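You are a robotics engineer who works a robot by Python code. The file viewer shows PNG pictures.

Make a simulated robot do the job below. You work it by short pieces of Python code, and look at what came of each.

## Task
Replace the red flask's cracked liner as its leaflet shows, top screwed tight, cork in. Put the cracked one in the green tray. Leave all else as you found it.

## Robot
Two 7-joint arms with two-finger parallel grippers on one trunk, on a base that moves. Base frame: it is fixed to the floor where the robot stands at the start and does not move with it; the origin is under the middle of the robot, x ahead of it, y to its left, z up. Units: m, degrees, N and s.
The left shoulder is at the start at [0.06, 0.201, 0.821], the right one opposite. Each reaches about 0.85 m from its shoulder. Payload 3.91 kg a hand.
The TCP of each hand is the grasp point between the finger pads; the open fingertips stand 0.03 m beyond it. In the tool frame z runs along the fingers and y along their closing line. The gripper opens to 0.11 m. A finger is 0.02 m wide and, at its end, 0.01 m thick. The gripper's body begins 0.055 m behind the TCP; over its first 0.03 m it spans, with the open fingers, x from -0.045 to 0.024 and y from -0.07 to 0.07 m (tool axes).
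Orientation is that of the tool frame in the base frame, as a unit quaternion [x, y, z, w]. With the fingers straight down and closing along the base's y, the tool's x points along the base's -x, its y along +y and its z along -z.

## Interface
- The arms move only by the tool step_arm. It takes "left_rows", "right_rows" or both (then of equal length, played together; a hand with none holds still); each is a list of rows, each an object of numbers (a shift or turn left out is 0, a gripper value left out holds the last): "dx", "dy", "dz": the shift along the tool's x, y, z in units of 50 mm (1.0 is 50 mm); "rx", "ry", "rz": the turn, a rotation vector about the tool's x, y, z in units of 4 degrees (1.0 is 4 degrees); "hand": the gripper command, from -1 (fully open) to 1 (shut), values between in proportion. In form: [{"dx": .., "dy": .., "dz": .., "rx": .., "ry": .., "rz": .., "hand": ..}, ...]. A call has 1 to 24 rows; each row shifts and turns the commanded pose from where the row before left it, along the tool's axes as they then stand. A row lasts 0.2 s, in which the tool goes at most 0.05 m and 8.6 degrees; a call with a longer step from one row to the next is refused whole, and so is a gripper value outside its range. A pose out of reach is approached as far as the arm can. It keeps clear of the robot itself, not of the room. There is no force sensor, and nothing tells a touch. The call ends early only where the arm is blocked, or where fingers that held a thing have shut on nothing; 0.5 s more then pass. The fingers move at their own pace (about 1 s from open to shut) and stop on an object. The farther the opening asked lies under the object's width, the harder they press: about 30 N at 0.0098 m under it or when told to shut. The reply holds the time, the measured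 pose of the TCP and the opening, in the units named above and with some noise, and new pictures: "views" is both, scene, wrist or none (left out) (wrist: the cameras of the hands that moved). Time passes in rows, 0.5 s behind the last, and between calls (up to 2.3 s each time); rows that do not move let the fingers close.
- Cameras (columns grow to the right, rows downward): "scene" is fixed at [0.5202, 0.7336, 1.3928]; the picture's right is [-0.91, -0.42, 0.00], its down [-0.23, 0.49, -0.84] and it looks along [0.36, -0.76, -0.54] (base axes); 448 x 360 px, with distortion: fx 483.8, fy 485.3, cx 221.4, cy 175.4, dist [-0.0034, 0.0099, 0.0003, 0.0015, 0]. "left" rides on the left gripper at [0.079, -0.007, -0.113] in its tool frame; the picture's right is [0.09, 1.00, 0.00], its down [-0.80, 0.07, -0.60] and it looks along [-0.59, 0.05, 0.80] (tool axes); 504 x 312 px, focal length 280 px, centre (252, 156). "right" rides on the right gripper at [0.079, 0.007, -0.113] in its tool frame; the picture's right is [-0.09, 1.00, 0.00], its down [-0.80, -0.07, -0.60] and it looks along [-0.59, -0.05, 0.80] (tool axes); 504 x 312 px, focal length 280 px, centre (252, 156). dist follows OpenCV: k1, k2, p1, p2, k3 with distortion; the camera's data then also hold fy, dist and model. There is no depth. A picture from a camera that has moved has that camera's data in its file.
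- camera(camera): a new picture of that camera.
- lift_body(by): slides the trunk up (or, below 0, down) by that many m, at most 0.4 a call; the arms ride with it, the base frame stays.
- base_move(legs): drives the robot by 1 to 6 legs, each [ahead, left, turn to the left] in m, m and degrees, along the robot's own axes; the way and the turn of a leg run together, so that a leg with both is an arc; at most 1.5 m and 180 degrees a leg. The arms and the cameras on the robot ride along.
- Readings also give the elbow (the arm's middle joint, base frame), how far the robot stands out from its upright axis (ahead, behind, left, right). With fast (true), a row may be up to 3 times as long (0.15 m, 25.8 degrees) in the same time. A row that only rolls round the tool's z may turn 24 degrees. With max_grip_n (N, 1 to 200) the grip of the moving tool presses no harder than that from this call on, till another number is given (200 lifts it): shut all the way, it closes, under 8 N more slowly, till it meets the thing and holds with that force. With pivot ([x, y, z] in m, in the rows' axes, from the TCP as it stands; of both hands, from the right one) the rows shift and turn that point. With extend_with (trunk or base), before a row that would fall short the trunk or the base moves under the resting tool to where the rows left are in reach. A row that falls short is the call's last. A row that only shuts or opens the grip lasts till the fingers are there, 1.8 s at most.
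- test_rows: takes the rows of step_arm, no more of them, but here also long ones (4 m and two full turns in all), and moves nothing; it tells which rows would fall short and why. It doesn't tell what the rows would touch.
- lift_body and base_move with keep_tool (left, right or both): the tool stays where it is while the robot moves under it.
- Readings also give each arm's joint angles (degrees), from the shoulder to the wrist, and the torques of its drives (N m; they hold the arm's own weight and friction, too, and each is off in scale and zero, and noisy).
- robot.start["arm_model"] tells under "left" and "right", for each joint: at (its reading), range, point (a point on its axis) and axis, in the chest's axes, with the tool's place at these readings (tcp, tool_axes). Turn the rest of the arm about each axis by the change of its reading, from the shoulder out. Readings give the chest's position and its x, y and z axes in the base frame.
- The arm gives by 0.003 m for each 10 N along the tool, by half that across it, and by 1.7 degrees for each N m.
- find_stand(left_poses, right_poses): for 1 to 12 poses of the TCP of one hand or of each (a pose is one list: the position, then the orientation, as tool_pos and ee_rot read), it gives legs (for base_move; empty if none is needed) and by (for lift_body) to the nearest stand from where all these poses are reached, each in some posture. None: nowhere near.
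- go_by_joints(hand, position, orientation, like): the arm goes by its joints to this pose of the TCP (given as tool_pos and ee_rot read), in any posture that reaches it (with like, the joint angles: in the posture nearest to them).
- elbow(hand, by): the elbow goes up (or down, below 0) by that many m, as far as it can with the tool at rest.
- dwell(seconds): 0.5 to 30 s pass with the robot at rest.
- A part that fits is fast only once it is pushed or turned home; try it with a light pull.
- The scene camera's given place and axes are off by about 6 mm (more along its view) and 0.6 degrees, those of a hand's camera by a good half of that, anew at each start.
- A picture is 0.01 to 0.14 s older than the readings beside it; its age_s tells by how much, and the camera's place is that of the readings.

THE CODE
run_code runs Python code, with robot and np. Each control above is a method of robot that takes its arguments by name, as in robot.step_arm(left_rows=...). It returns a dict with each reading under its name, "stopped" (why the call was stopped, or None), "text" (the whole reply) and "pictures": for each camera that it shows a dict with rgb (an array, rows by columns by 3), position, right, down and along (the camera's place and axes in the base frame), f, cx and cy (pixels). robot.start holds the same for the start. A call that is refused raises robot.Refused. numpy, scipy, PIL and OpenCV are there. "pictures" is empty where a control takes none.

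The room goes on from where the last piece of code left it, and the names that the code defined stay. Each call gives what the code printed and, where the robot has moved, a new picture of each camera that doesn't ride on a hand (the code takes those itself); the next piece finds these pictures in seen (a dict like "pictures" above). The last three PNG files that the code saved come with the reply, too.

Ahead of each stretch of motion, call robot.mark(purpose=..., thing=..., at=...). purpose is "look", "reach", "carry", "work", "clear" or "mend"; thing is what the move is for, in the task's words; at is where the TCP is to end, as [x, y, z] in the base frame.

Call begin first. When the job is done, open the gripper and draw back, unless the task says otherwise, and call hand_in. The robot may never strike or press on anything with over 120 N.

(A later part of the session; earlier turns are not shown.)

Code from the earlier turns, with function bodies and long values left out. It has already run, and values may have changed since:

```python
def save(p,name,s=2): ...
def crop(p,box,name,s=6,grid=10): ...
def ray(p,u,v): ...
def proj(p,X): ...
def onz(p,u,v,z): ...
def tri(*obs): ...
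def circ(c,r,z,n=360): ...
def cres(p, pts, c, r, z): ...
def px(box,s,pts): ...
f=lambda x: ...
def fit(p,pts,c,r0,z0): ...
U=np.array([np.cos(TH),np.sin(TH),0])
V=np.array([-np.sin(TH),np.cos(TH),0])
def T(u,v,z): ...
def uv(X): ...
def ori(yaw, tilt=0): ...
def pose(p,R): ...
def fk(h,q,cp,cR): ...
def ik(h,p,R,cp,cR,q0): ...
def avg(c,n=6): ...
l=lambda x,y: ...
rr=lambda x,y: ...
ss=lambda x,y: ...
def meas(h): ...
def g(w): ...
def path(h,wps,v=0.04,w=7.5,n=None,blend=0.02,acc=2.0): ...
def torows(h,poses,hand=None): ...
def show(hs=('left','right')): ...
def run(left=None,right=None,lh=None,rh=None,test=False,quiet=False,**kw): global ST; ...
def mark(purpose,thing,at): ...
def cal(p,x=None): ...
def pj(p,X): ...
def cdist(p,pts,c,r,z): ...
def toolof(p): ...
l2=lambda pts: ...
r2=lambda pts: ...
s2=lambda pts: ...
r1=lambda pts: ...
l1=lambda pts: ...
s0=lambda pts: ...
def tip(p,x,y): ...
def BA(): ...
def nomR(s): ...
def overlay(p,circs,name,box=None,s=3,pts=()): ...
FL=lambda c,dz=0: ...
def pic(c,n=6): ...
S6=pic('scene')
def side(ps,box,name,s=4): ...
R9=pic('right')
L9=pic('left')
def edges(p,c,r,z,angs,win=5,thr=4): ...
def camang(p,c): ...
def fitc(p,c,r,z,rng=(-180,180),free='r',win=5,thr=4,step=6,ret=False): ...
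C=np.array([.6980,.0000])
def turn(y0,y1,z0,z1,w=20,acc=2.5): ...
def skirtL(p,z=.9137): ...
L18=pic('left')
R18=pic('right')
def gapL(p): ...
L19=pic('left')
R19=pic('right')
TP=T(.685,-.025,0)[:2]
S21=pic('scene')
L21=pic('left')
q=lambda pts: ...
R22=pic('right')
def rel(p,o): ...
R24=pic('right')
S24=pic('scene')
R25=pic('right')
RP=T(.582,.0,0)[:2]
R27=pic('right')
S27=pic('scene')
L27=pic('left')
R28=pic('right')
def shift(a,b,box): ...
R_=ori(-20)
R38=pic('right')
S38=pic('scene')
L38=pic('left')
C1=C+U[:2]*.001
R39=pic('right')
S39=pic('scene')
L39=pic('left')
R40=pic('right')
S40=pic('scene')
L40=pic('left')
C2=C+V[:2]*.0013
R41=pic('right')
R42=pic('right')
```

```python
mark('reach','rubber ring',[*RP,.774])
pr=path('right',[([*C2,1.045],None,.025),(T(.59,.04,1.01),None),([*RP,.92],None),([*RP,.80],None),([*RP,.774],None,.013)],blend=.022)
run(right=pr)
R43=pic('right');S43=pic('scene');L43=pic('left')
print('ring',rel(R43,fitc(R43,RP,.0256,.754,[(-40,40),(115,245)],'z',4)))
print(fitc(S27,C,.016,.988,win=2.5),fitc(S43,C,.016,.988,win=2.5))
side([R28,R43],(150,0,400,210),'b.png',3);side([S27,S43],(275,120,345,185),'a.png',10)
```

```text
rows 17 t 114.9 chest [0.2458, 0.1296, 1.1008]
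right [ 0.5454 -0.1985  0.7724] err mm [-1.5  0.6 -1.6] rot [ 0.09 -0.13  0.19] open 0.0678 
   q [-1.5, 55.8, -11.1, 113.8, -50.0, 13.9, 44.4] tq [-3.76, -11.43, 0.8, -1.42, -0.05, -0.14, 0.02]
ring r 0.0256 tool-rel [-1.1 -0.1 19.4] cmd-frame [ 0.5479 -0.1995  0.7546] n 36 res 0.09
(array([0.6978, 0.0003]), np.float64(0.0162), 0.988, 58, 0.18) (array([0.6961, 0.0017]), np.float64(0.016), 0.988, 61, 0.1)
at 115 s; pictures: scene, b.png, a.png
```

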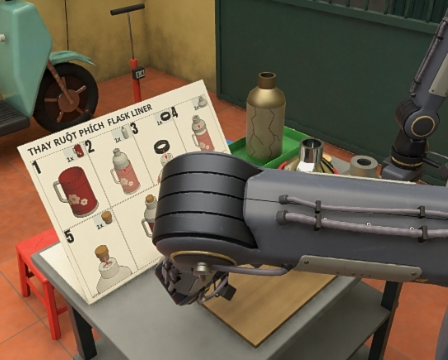

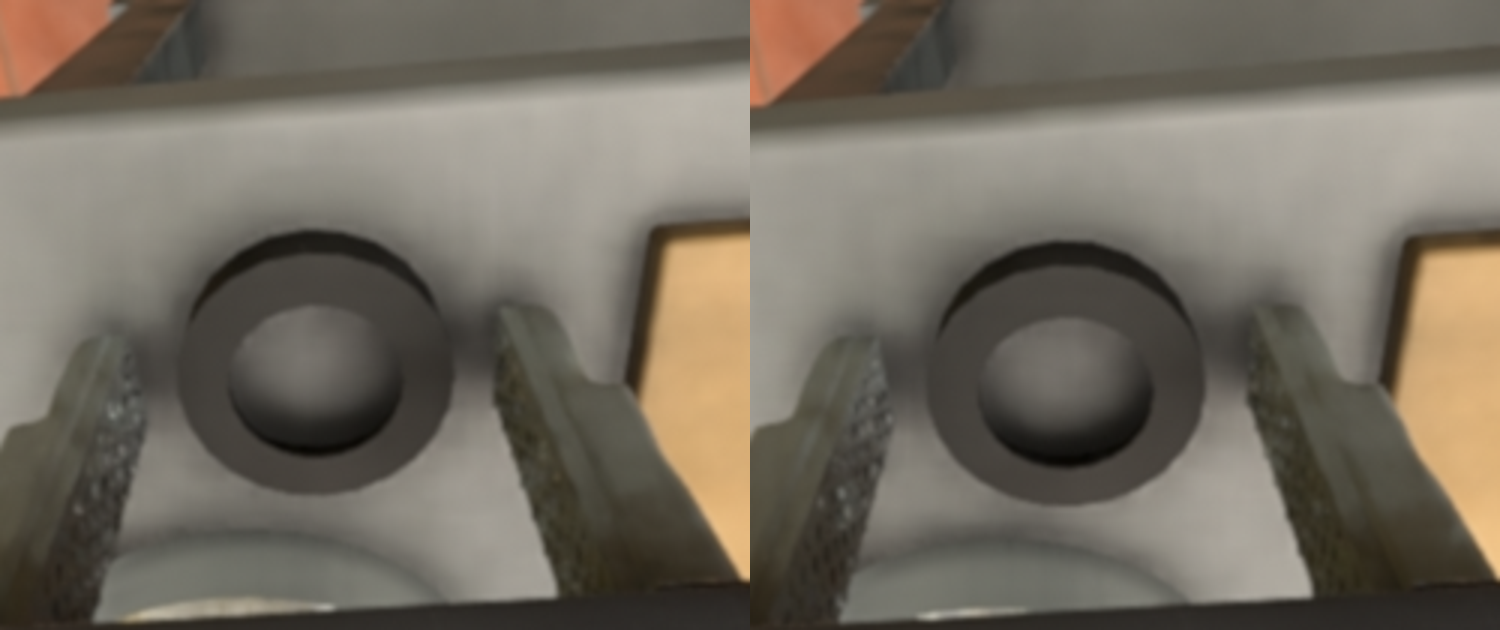

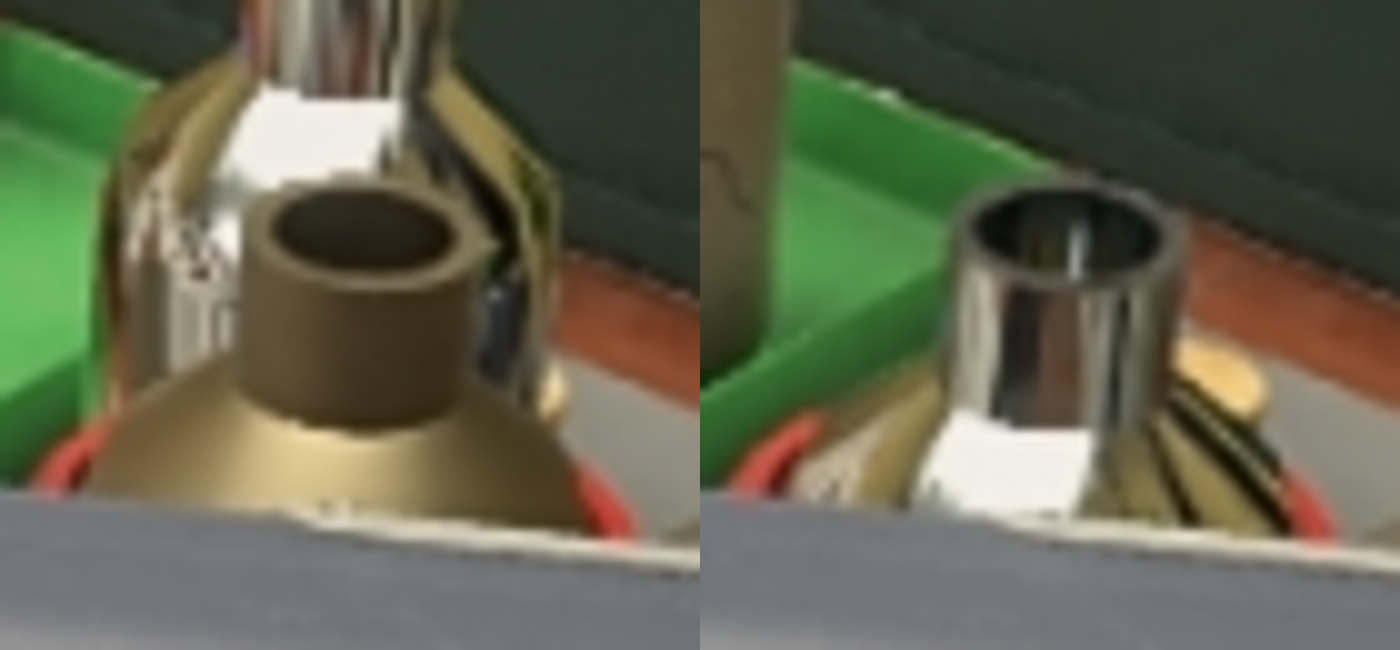

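```python
RP2=RP+U[:2]*.001;p0=np.r_[RP2,.774]
run(right=[(p0,R_),(p0,R_,1.0)],max_grip_n=200)
R44=pic('right')
CM=np.array([.6975,.0012])
mark('carry','rubber ring',[*CM,1.009])
pr=path('right',[([*RP2,.80],None,.02),([*RP2,.95],None),(T(.59,.05,1.04),None),([*CM,1.055],None,.035),([*CM,1.026],None,.01)],blend=.025)
run(right=pr)
R45=pic('right');S45=pic('scene');L45=pic('left')
print('ring44',rel(R44,fitc(R44,RP2,.0256,.754,[(-40,40),(115,245)],'z',3)))
print('ring',rel(R45,fitc(R45,CM,.0256,1.0066,[(115,245)],'n',3)),rel(R44,fitc(R44,RP2,.0256,.7546,[(115,245)],'n',3)))
print('rim',rel(R45,fitc(R45,CM,.0541,.929,[(-120,-50),(50,120)],'z',4)))
overlay(R45,[(CM,.0486,.93),(CM,.054,.93),(CM,.021,.9875),(CM,.0256,1.0066)],'b.png',(140,0,420,220),5)
overlay(S45,[(CM,.021,.9875),(CM,.0253,1.0066),(CM,.0253,.9943)],'a.png',(275,110,345,185),12)
```

```text
rows 2 t 116.6 chest [0.2457, 0.1297, 1.1008]
right [ 0.5481 -0.1998  0.7718] err mm [ 0.3 -0.4 -2.2] rot [-0.07  0.25 -0.04] open 0.0502 
   q [-1.3, 55.8, -10.6, 113.3, -49.6, 14.8, 44.0] tq [-3.94, -11.16, 0.94, -1.98, -0.02, -0.17, -0.02]
rows 19 t 121.4 chest [0.246, 0.1301, 1.1006]
right [0.6958 0.0009 1.0264] err mm [-1.7 -0.3  0.4] rot [ 0.09 -0.13  0.19] open 0.0502 
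   q [-23.7, 46.3, 14.6, 82.8, -29.3, 66.9, 50.3] tq [-3.48, -12.28, 2.4, -6.89, 0.01, -0.07, 0.0]
ring44 r 0.0256 tool-rel [ 0.7 -0.  19.7] cmd-frame [ 0.5472 -0.1992  0.7543] n 36 res 0.08
ring r 0.0256 tool-rel [ 1.1  0.1 19.4] cmd-frame [0.6965 0.0017 1.0066] n 22 res 0.1 r 0.0256 tool-rel [ 1.   0.  19.4] cmd-frame [ 0.5469 -0.1991  0.7546] n 22 res 0.08
rim r 0.0541 tool-rel [-0.   0.9 95.1] cmd-frame [0.6978 0.0021 0.9309] n 23 res 0.17
at 121 s; pictures: scene, b.png, a.png
```

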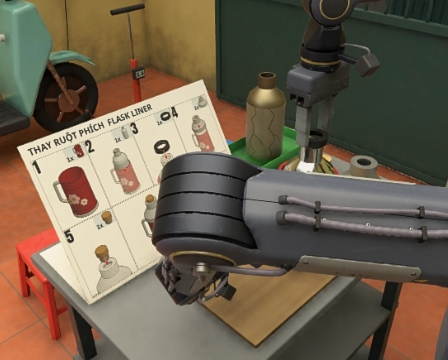

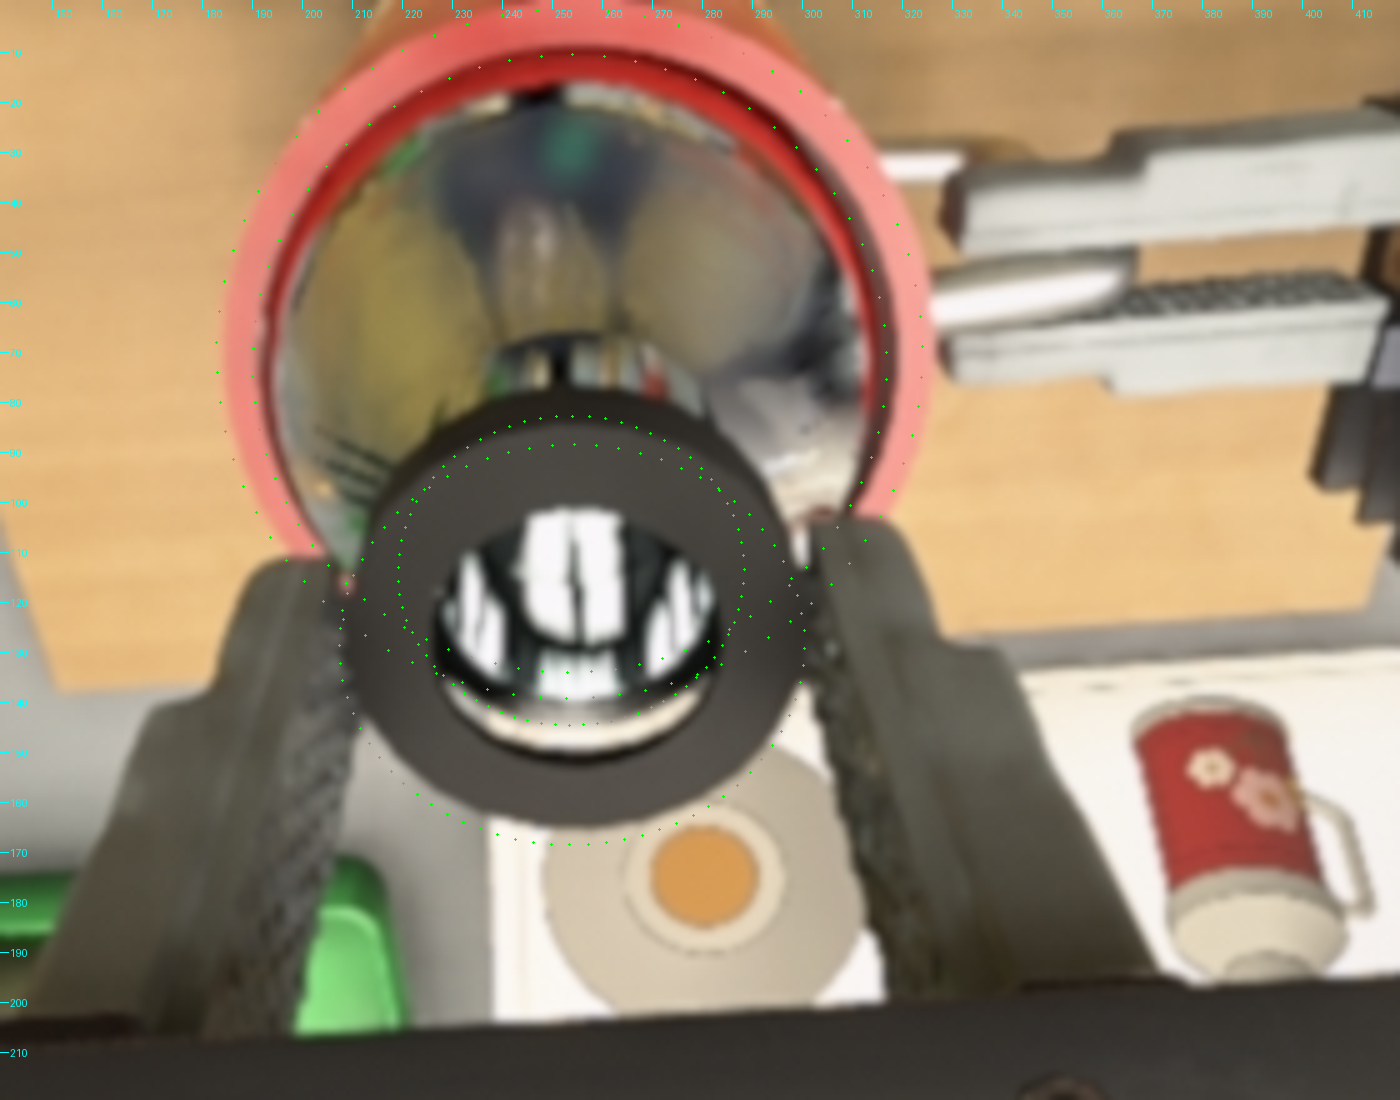

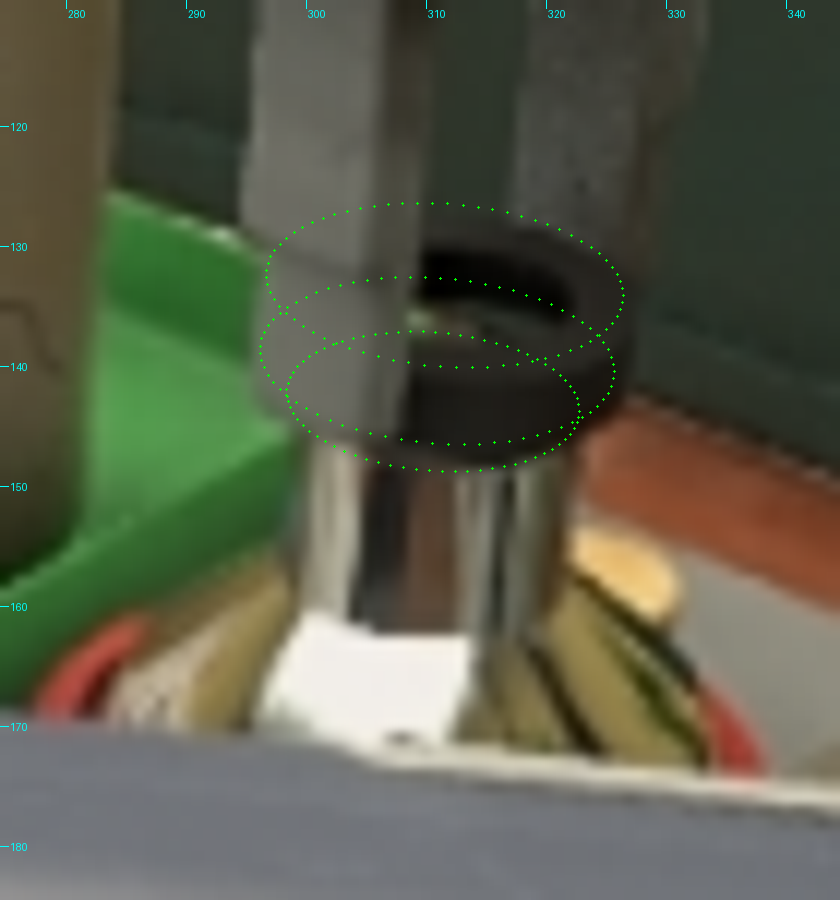

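```python
CR=CM+U[:2]*.0014
mark('work','rubber ring',[*CR,1.008])
run(right=path('right',[([*CR,1.024],None,.002),([*CR,1.008],None,.003)],blend=0,acc=1.5))
R46=pic('right');S46=pic('scene');L46=pic('left')
print('ring',rel(R46,fitc(R46,CR,.0256,.9886,[(115,245)],'n',4)))
print('rim',rel(R46,fitc(R46,CR,.0541,.928,[(-120,-50),(50,120)],'z',4)))
print('ring orig',rel(R25,fitc(R25,C,.0256,.9906,[(115,245)],'n',4)),'rim orig',rel(R25,fitc(R25,C,.0541,.93,[(-120,-50),(50,120)],'z',4)))
side([R25,R46],(150,0,400,210),'b.png',3);side([S24,S46],(275,120,345,185),'a.png',10);side([L21,L46],(220,140,290,195),'c.png',10)
```

```text
rows 9 t 123.4 chest [0.2457, 0.1302, 1.1007]
right [ 0.6982 -0.0004  1.0112] err mm [-0.6 -1.1  3.2] rot [ 0.09 -0.13  0.19] open 0.0502 
   q [-23.4, 47.6, 14.0, 83.3, -29.8, 65.0, 50.5] tq [-3.13, -10.38, 1.81, -4.75, -0.02, -0.15, 0.0]
ring r 0.0256 tool-rel [ 1.1  0.1 19.4] cmd-frame [0.6978 0.0012 0.9886] n 22 res 0.1
rim r 0.0541 tool-rel [ 1.5  1.  80.9] cmd-frame [0.6978 0.0022 0.9271] n 20 res 0.18
ring orig r 0.0256 tool-rel [-0.  -0.  19.4] cmd-frame [ 0.698  -0.      0.9906] n 22 res 0.13 rim orig r 0.0541 tool-rel [ 1.1  0.1 80.4] cmd-frame [0.697  0.0004 0.9296] n 22 res 0.27
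at 123 s; pictures: scene, b.png, a.png, c.png
```

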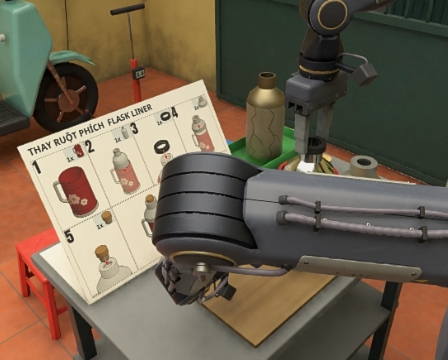

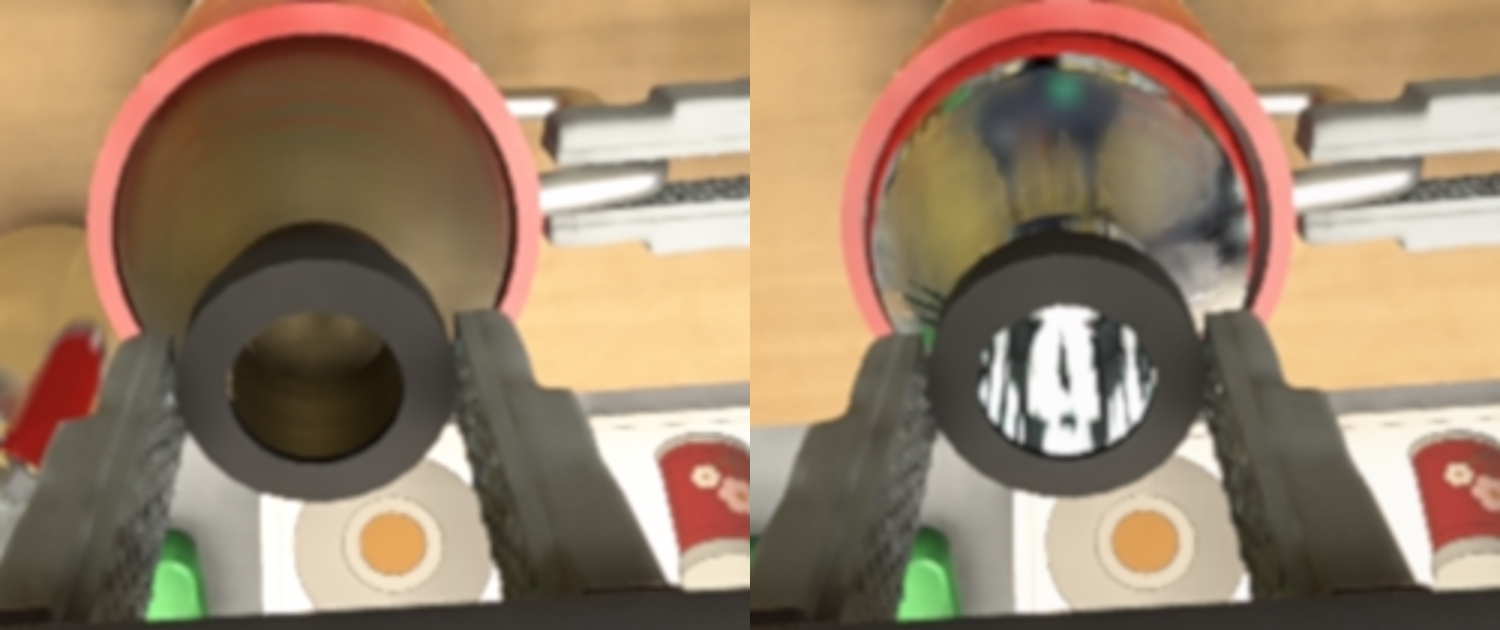

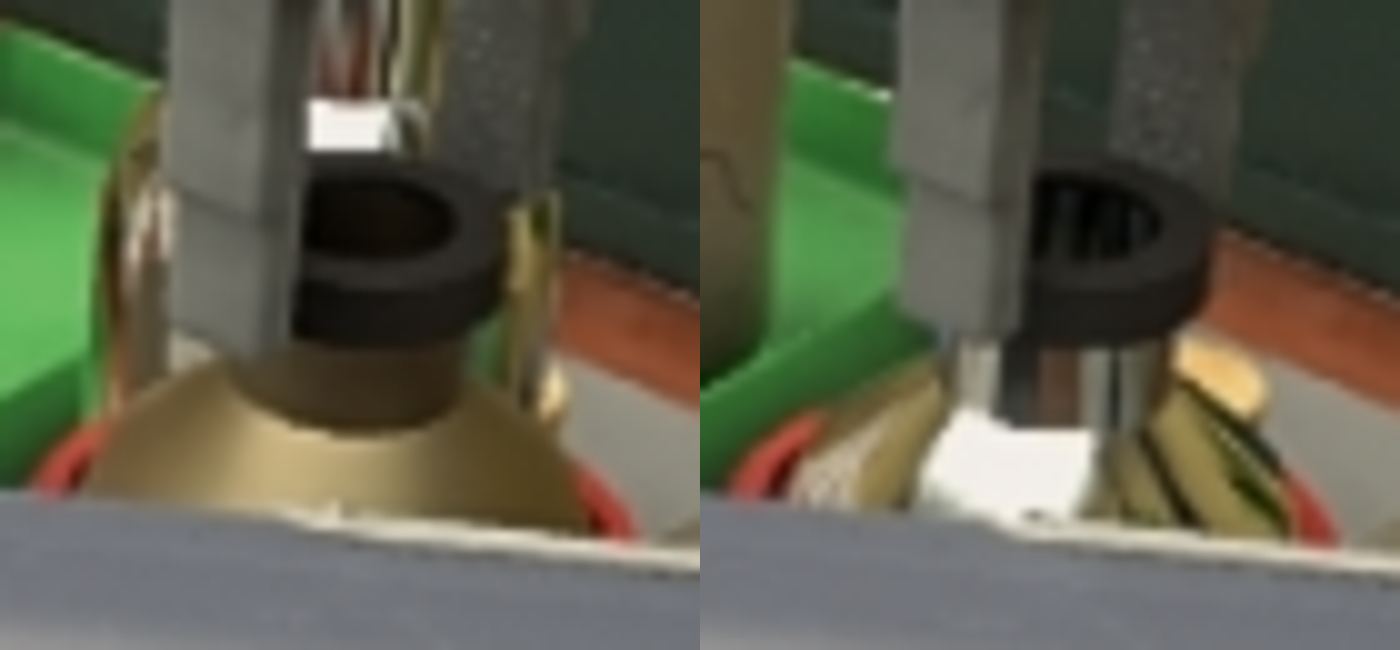

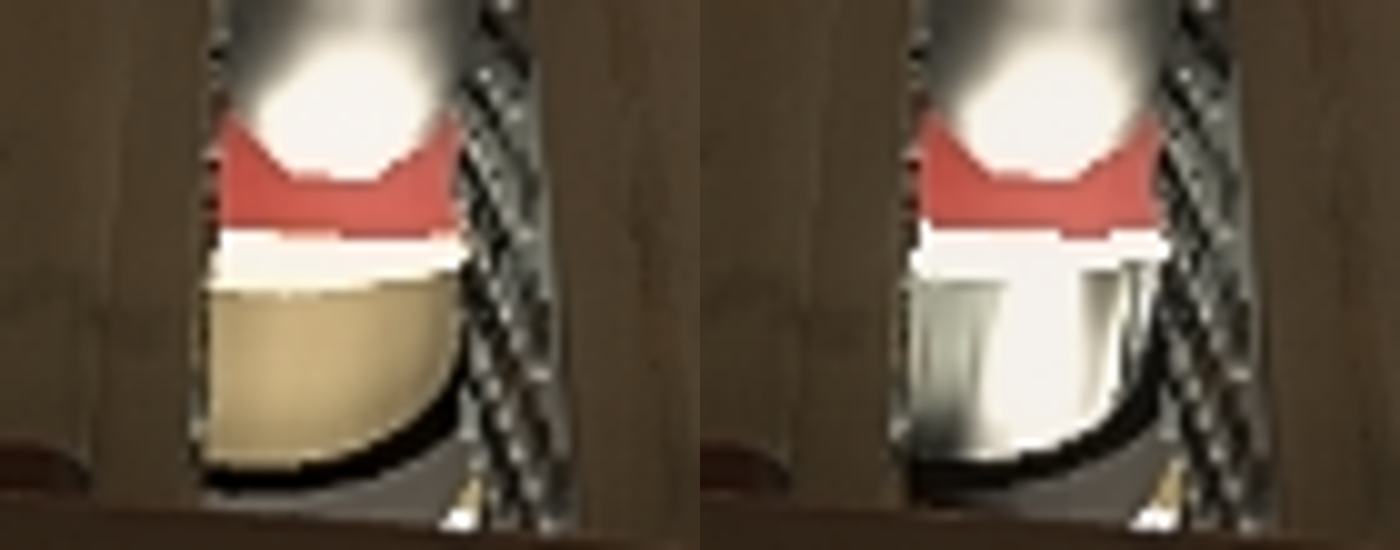

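```python
run(right=[(np.r_[CR,1.0068],R_),(np.r_[CR,1.0058],R_)])
R47=pic('right');L47=pic('left')
print('ring',rel(R47,fitc(R47,CR,.0256,1.0058-.0194,[(115,245)],'n',4)))
print('rim',rel(R47,fitc(R47,CR,.0541,.926,[(-120,-50),(50,120)],'z',4)))
run(right=[(np.r_[CR,1.0095],R_),(np.r_[CR,1.0095],R_,g(.078))])
R48=pic('right');L48=pic('left');S48=pic('scene')
print('ring',rel(R48,fitc(R48,CR,.0256,.991,[(-40,40),(115,245)],'z',4)),rel(R48,fitc(R48,CR,.0541,.929,[(-120,-50),(50,120)],'z',4)))
print('orig',rel(R24,fitc(R24,C,.0256,.991,[(-40,40),(115,245)],'z',4)),rel(R24,fitc(R24,C,.0541,.929,[(-120,-50),(50,120)],'z',4)))
side([R24,R48],(150,0,400,210),'b.png',3);side([L21,L46,L47,L48],(235,150,275,195),'c.png',10)
print(rel(R22,fitc(R22,TP,.0302,.824,free='z',win=8)))
```

```text
rows 2 t 124.1 chest [0.2449, 0.1287, 1.0993]
right [ 0.6982 -0.0004  1.0111] err mm [-0.6 -1.1  5.3] rot [-0.02 -0.11  0.19] open 0.0502 
   q [-23.5, 47.7, 14.0, 83.2, -29.8, 65.1, 50.5] tq [-2.51, -8.48, 1.07, -3.72, -0.07, -0.29, -0.01]
ring r 0.0256 tool-rel [ 1.1  0.1 19.4] cmd-frame [0.6978 0.0012 0.9864] n 22 res 0.1
rim r 0.0541 tool-rel [ 1.5  1.1 80.8] cmd-frame [0.6978 0.0023 0.925 ] n 20 res 0.13
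rows 2 t 124.9 chest [0.2445, 0.1296, 1.0997]
right [0.6975 0.0001 1.0105] err mm [-1.3 -0.6  1. ] rot [ 0.11 -0.02  0.19] open 0.0782 
   q [-23.6, 47.8, 13.9, 83.3, -29.8, 65.1, 50.6] tq [-3.74, -12.63, 2.44, -6.72, 0.02, -0.08, -0.03]
ring r 0.0256 tool-rel [ 0.  -0.6 19.3] cmd-frame [0.6986 0.0001 0.9902] n 36 res 0.1 r 0.0541 tool-rel [ 1.   0.4 79.9] cmd-frame [0.698  0.0014 0.9296] n 23 res 0.14
orig r 0.0256 tool-rel [ 0.2  0.3 19.9] cmd-frame [0.6979 0.0004 0.9901] n 36 res 0.12 r 0.0541 tool-rel [ 1.4  0.5 79.8] cmd-frame [0.6969 0.001  0.9302] n 21 res 0.11
r 0.0302 tool-rel [0.2 0.6 6.8] cmd-frame [ 0.6349 -0.2572  0.8232] n 61 res 0.07
at 125 s; pictures: scene, b.png, c.png
```

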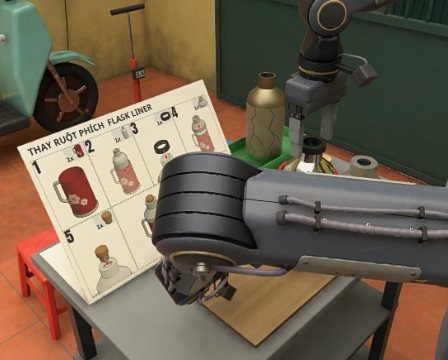

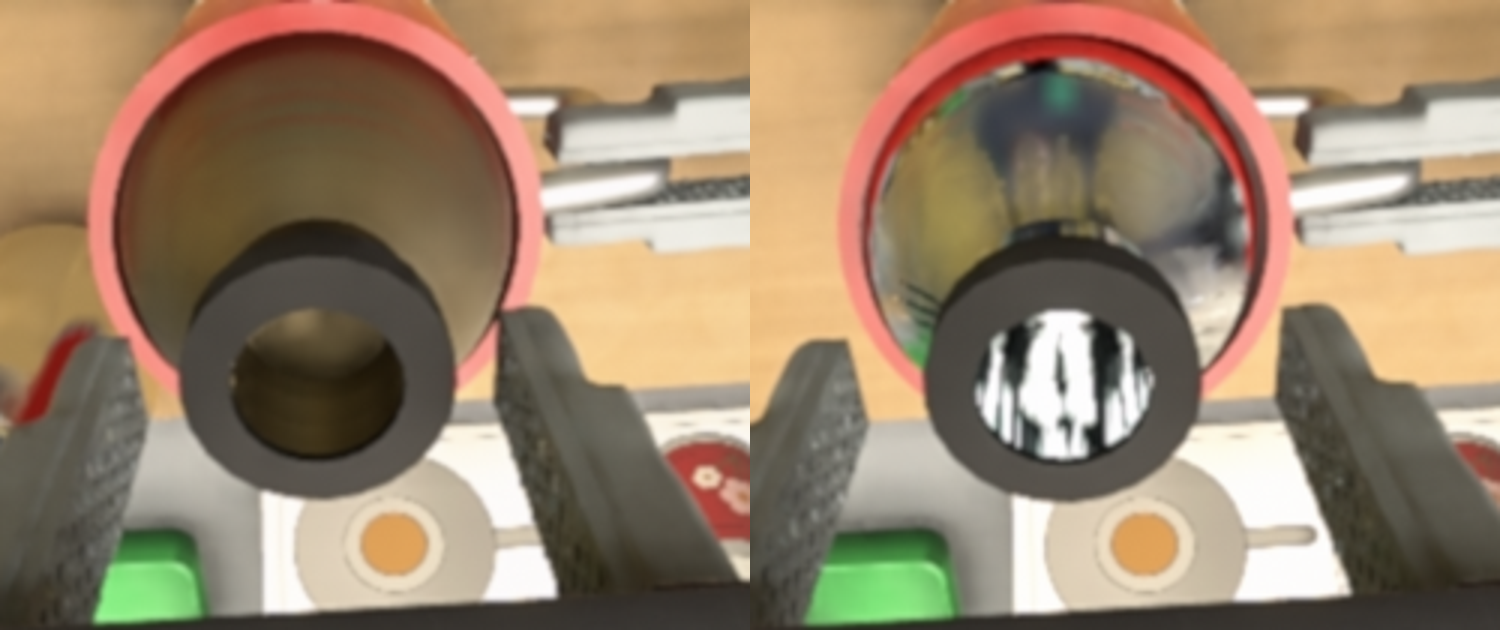

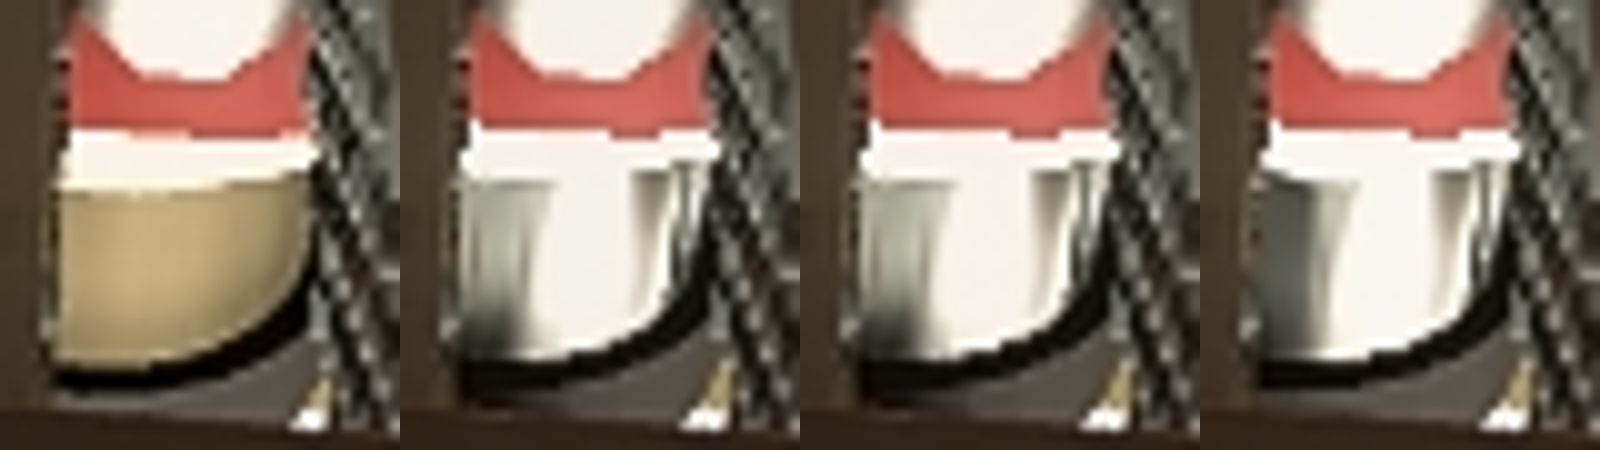

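```python
TP2=np.array([.6353,-.2550])
mark('reach','flask top',[*TP2,.8295])
pr=path('right',[([*CR,1.05],ori(-14),.025),(T(.68,.03,1.02),ori(40)),([*TP2,.93],ori(66)),([*TP2,.865],ori(84)),([*TP2,.8295],ori(88),.016)],blend=.02)
run(right=pr,test=True);run(right=pr)
R49=pic('right');S49=pic('scene');L49=pic('left')
print(rel(R49,fitc(R49,TP2,.0302,.8257,free='z',win=8)),rel(R49,fitc(R49,TP2,.0159,.8257,free='z',win=8)))
print(rel(R9,fitc(R9,C,.0302,.9976,free='z',win=8)),rel(R19,fitc(R19,C,.0302,1.006,free='z',win=8)))
side([R49],(100,0,420,210),'b.png',3);side([S21,S49],(275,120,345,185),'a.png',10)
```

```text
19 every row is in reach
rows 19 t 129.2 chest [0.2455, 0.1298, 1.1009]
right [ 0.6335 -0.2562  0.8301] err mm [-1.8 -1.2  0.6] rot [ 0.16 -0.    0.06] open 0.0782 
   q [22.2, 54.5, 22.6, 94.3, -57.5, 46.8, -71.1] tq [-3.81, -13.41, 3.33, -3.12, -0.02, -0.01, 0.08]
r 0.0302 tool-rel [-0.6 -1.7  4.1] cmd-frame [ 0.637  -0.2544  0.8254] n 60 res 0.08 r 0.0159 tool-rel [-0.8 -1.7  4.4] cmd-frame [ 0.637  -0.2543  0.8251] n 61 res 0.1
r 0.0302 tool-rel [0.  1.6 3.3] cmd-frame [ 0.698  -0.0005  0.9977] n 61 res 0.09 r 0.0302 tool-rel [-0.   0.   5.4] cmd-frame [ 0.698  -0.      1.0063] n 61 res 0.15
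at 129 s; pictures: scene, b.png, a.png
```

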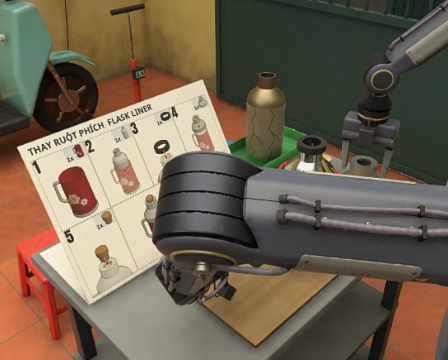

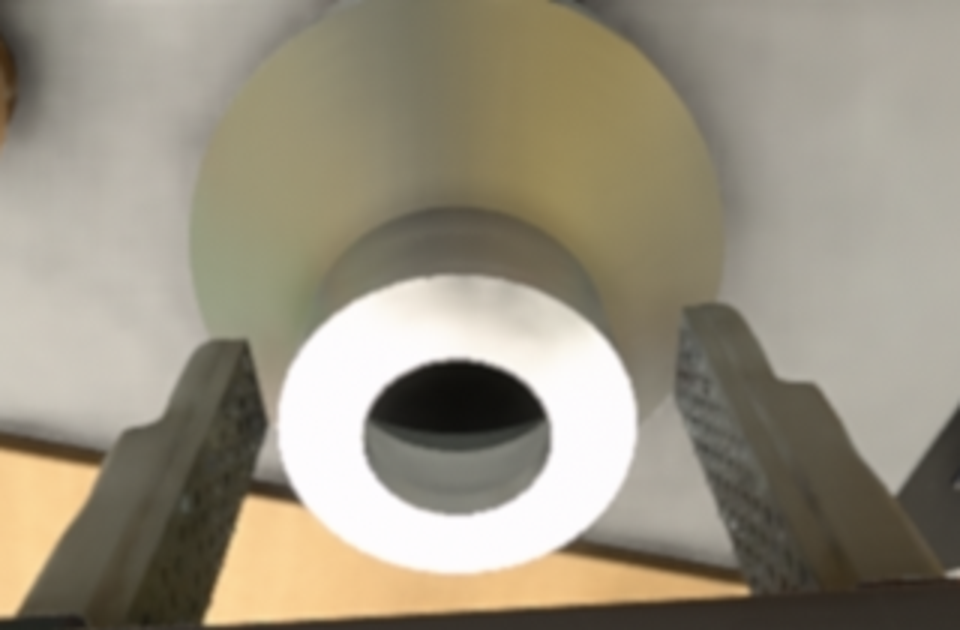

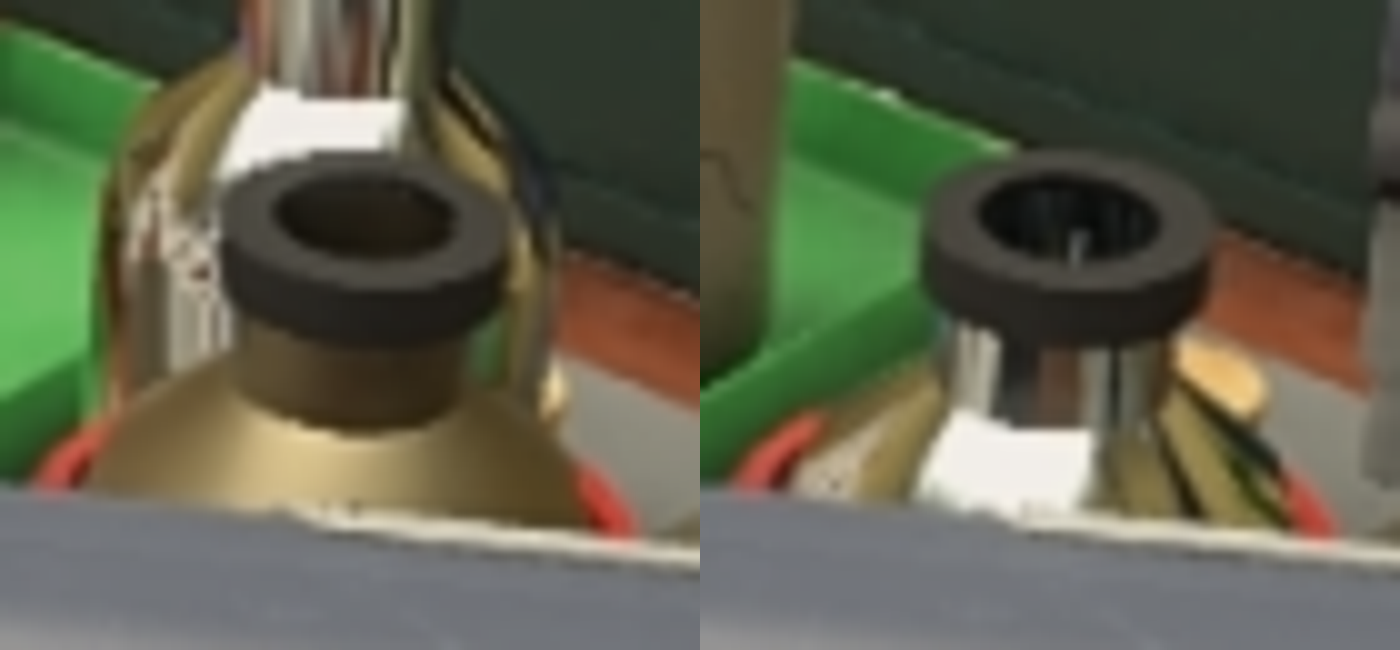

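```python
TP2=np.array([.637,-.2544]);p0=np.r_[TP2,.8295]
run(right=[(p0,ori(88)),(p0,ori(88),1.0)])
R50=pic('right');print(rel(R50,fitc(R50,TP2,.0302,.8257,free='z',win=8)))
C=np.array([.6984,.0010])
mark('carry','flask top',[*C,1.009])
pr=path('right',[([*TP2,.85],None,.02),([*TP2,1.02],ori(125)),(T(.675,.05,1.105),ori(150)),([*C,1.12],ori(190)),([*C,1.07],ori(198),.02),([*C,1.028],None,.012)],blend=.025)
run(right=pr,test=True);run(right=pr)
R51=pic('right');S51=pic('scene');L51=pic('left')
print(rel(R51,fitc(R51,C,.0302,1.024,free='z',win=8)))
print('skirt',skirtL(L51,.9365),'ref',skirtL(L9))
print(fitc(S51,C,.0597,.936+.0264,(-120,120),'n',3),fitc(S6,C,.0597,.936,[(-120,-95),(95,120)],'n',3))
side([L19,L51],(160,60,360,195),'a.png');overlay(S51,FL(np.array([.6971,.0007]),.0264),'b.png',(265,95,355,185),10)
```

```text
rows 2 t 130.5 chest [0.2455, 0.1298, 1.1009]
right [ 0.6345 -0.2551  0.8297] err mm [-2.5 -0.7  0.2] rot [ 0.24 -0.09  0.06] open 0.0589 
   q [22.1, 54.7, 22.7, 94.0, -57.4, 46.7, -71.1] tq [-3.94, -13.36, 3.32, -3.26, 0.01, -0.14, -0.03]
r 0.0302 tool-rel [0.1 0.  3.6] cmd-frame [ 0.637  -0.2545  0.8259] n 61 res 0.1
23 every row is in reach
rows 23 t 135.4 chest [0.2451, 0.1287, 1.0991]
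right [0.6982 0.0022 1.0296] err mm [-0.2  1.2  1.6] rot [ 0.36 -0.06 -0.05] open 0.0589 
   q [-3.2, 56.9, 51.9, 82.3, -56.1, 81.7, -151.7] tq [-4.57, -12.66, 4.37, -5.1, 0.08, -0.01, 0.03]
r 0.0302 tool-rel [-0.1 -0.   3.9] cmd-frame [0.6983 0.001  1.0241] n 61 res 0.09
skirt (array([0.699 , 0.0051]), 0.0597, np.float64(0.9357), 38, 0.21) ref (array([0.6985, 0.0022]), 0.0597, np.float64(0.9102), 42, 0.17)
(array([0.6966, 0.0015]), 0.0597, 0.9624, 39, 0.32) (array([ 0.7004, -0.0034]), 0.0597, 0.936, 10, 0.34)
at 135 s; pictures: scene, a.png, b.png
```

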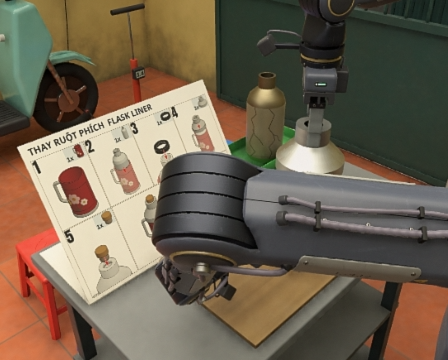

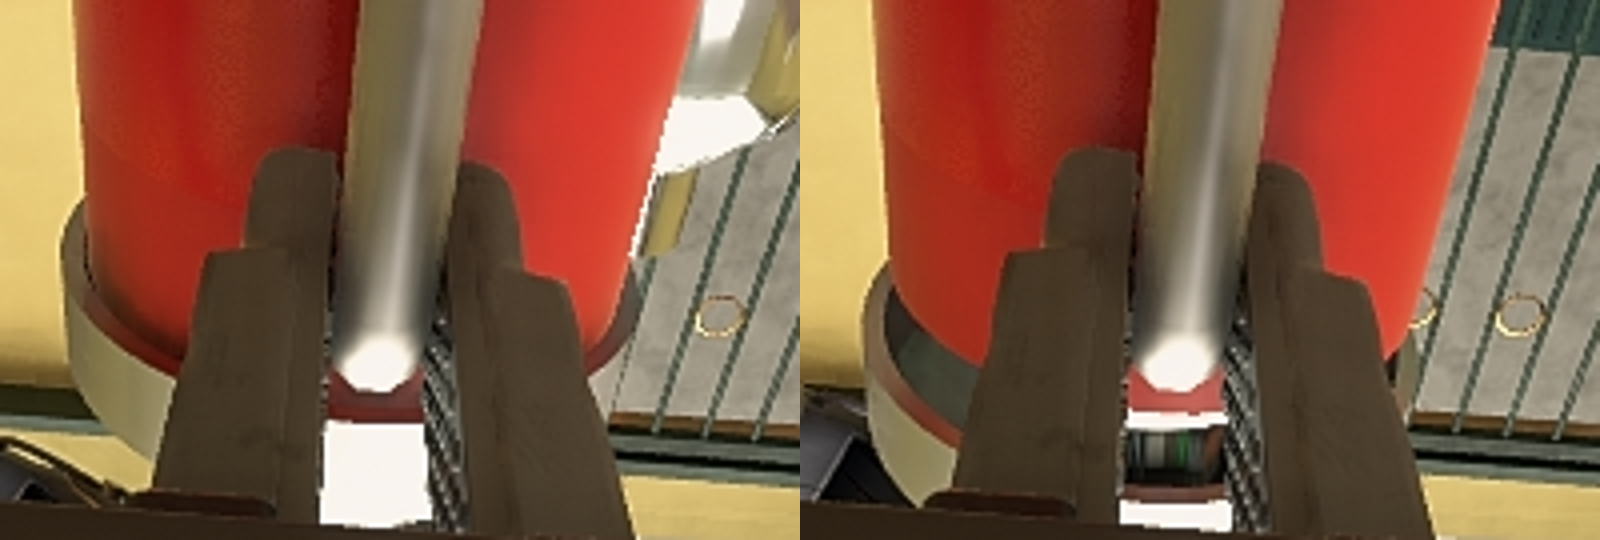

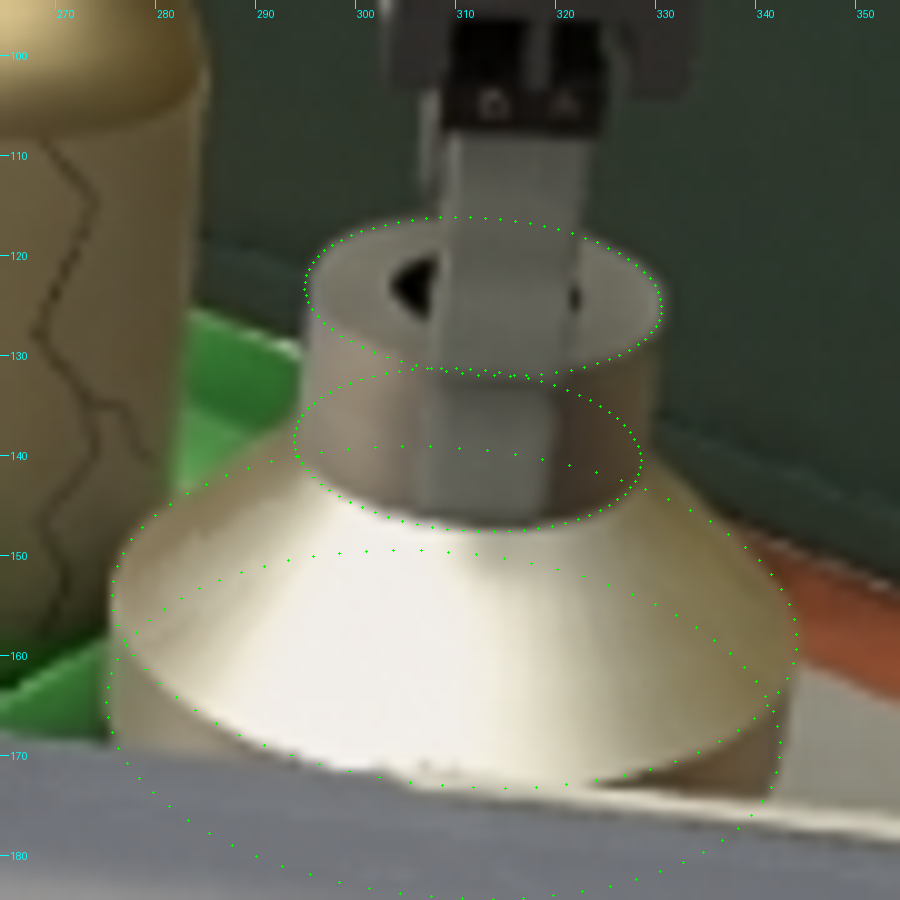

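```python
C=np.array([.6984,-.0002])
run(right=path('right',[([*C,1.025],None,.003),([*C,1.0075],None,.004)],blend=0,acc=1.5))
R52=pic('right');S52=pic('scene');L52=pic('left');show(['left'])
print(rel(R52,fitc(R52,C,.0302,1.004,free='z',win=8)))
print('skirt',skirtL(L52,.917),gapL(L52))
side([L18,L52],(160,60,360,195),'a.png');side([R18,R52],(150,0,400,210),'b.png',3)
```

```text
rows 7 t 137.1 chest [0.2452, 0.129, 1.0992]
right [0.6982 0.0009 1.0098] err mm [-0.2  1.1  2.3] rot [ 0.26 -0.19 -0.05] open 0.0589 
   q [-2.6, 58.2, 50.7, 83.6, -57.4, 79.4, -151.2] tq [-3.78, -11.45, 3.14, -3.85, 0.08, 0.74, -0.04]
left [0.7308 0.0911 0.8813] err mm [-0.6 -0.3  1.3] rot [-0.09  0.13  0.08] open 0.0117 
   q [38.5, 71.2, 18.7, 84.0, 43.0, 73.1, -147.4] tq [-4.11, -16.78, 3.59, -0.74, 0.41, 0.6, 0.09]
r 0.0302 tool-rel [ 0.3 -0.   3.7] cmd-frame [ 0.6986 -0.0001  1.0038] n 60 res 0.06
skirt (array([0.6989, 0.0022]), 0.0597, np.float64(0.9171), 41, 0.15) 161.96
at 137 s; pictures: scene, a.png, b.png
```

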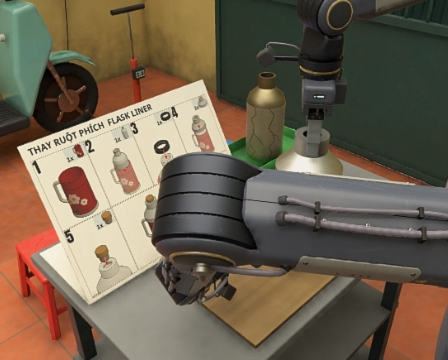

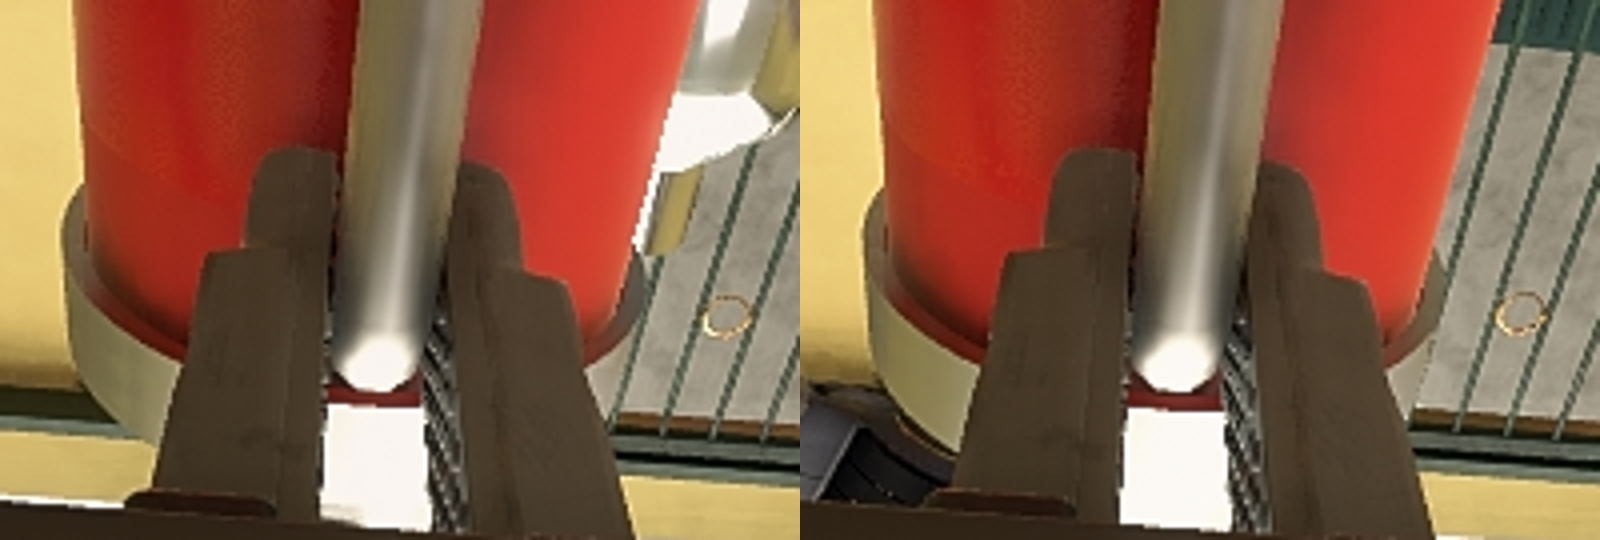

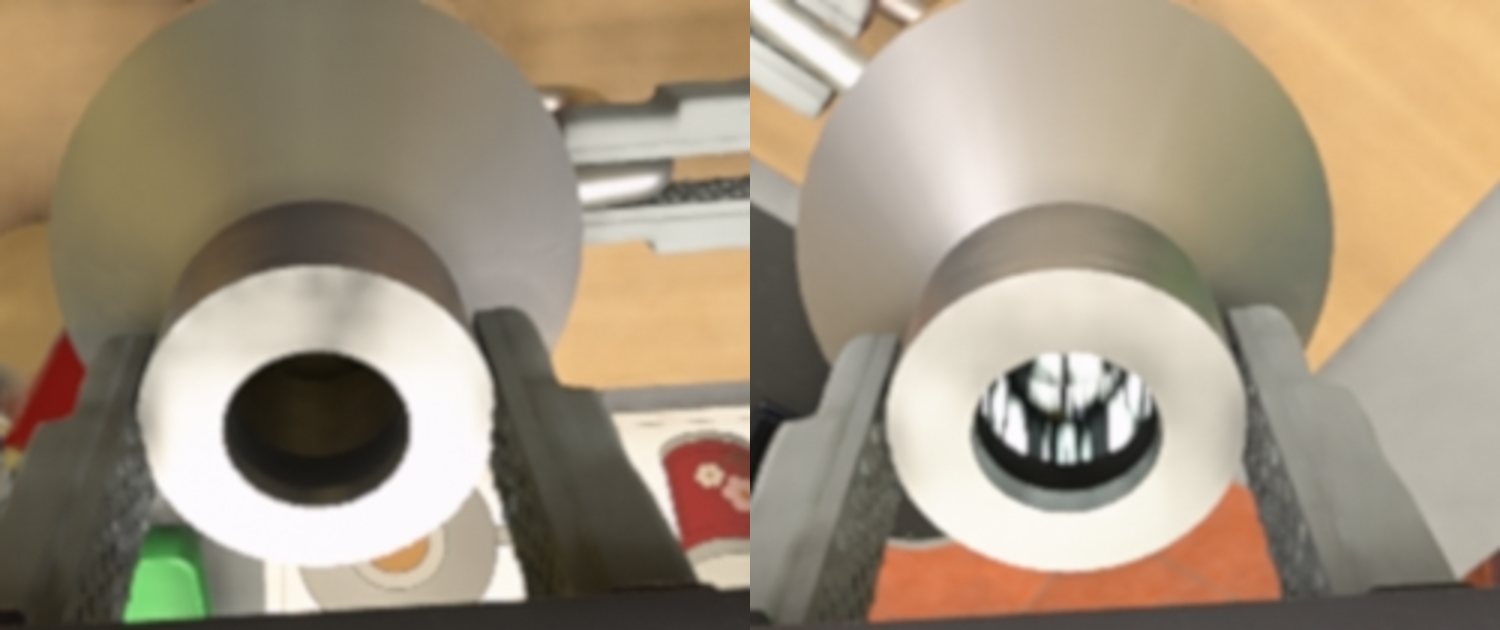

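```python
mark('work','flask top',[*C,1.0045])
run(right=turn(198,-138,1.0075,1.0045))
R53=pic('right');S53=pic('scene');L53=pic('left');show(['left'])
print(rel(R53,fitc(R53,C,.0302,1.001,free='z',win=8)))
print('skirt',skirtL(L53,.915),gapL(L53))
side([L52,L53],(160,60,360,195),'a.png');side([R52,R53],(150,0,400,210),'b.png',3)
```

```text
rows 20 t 141.6 chest [0.2445, 0.1301, 1.1003]
right [0.6978 0.0004 1.0074] err mm [-0.6  0.6  2.9] rot [ 0.12 -0.32  0.45] open 0.0589 
   q [-43.7, 48.3, -18.0, 83.8, -4.4, 59.2, 150.7] tq [-2.93, -9.01, -0.22, -4.38, 0.02, 0.74, 0.14]
left [0.7307 0.091  0.8813] err mm [-0.7 -0.4  1.3] rot [-0.21  0.15 -0.04] open 0.0117 
   q [38.4, 71.3, 18.7, 83.8, 43.0, 73.1, -147.4] tq [-4.05, -17.36, 3.55, -0.47, 0.44, 0.44, 0.07]
r 0.0302 tool-rel [ 0.3 -0.   3.7] cmd-frame [ 0.6986 -0.      1.0008] n 60 res 0.1
skirt (array([0.6991, 0.0026]), 0.0597, np.float64(0.9142), 42, 0.16) 158.56
at 142 s; pictures: scene, a.png, b.png
```

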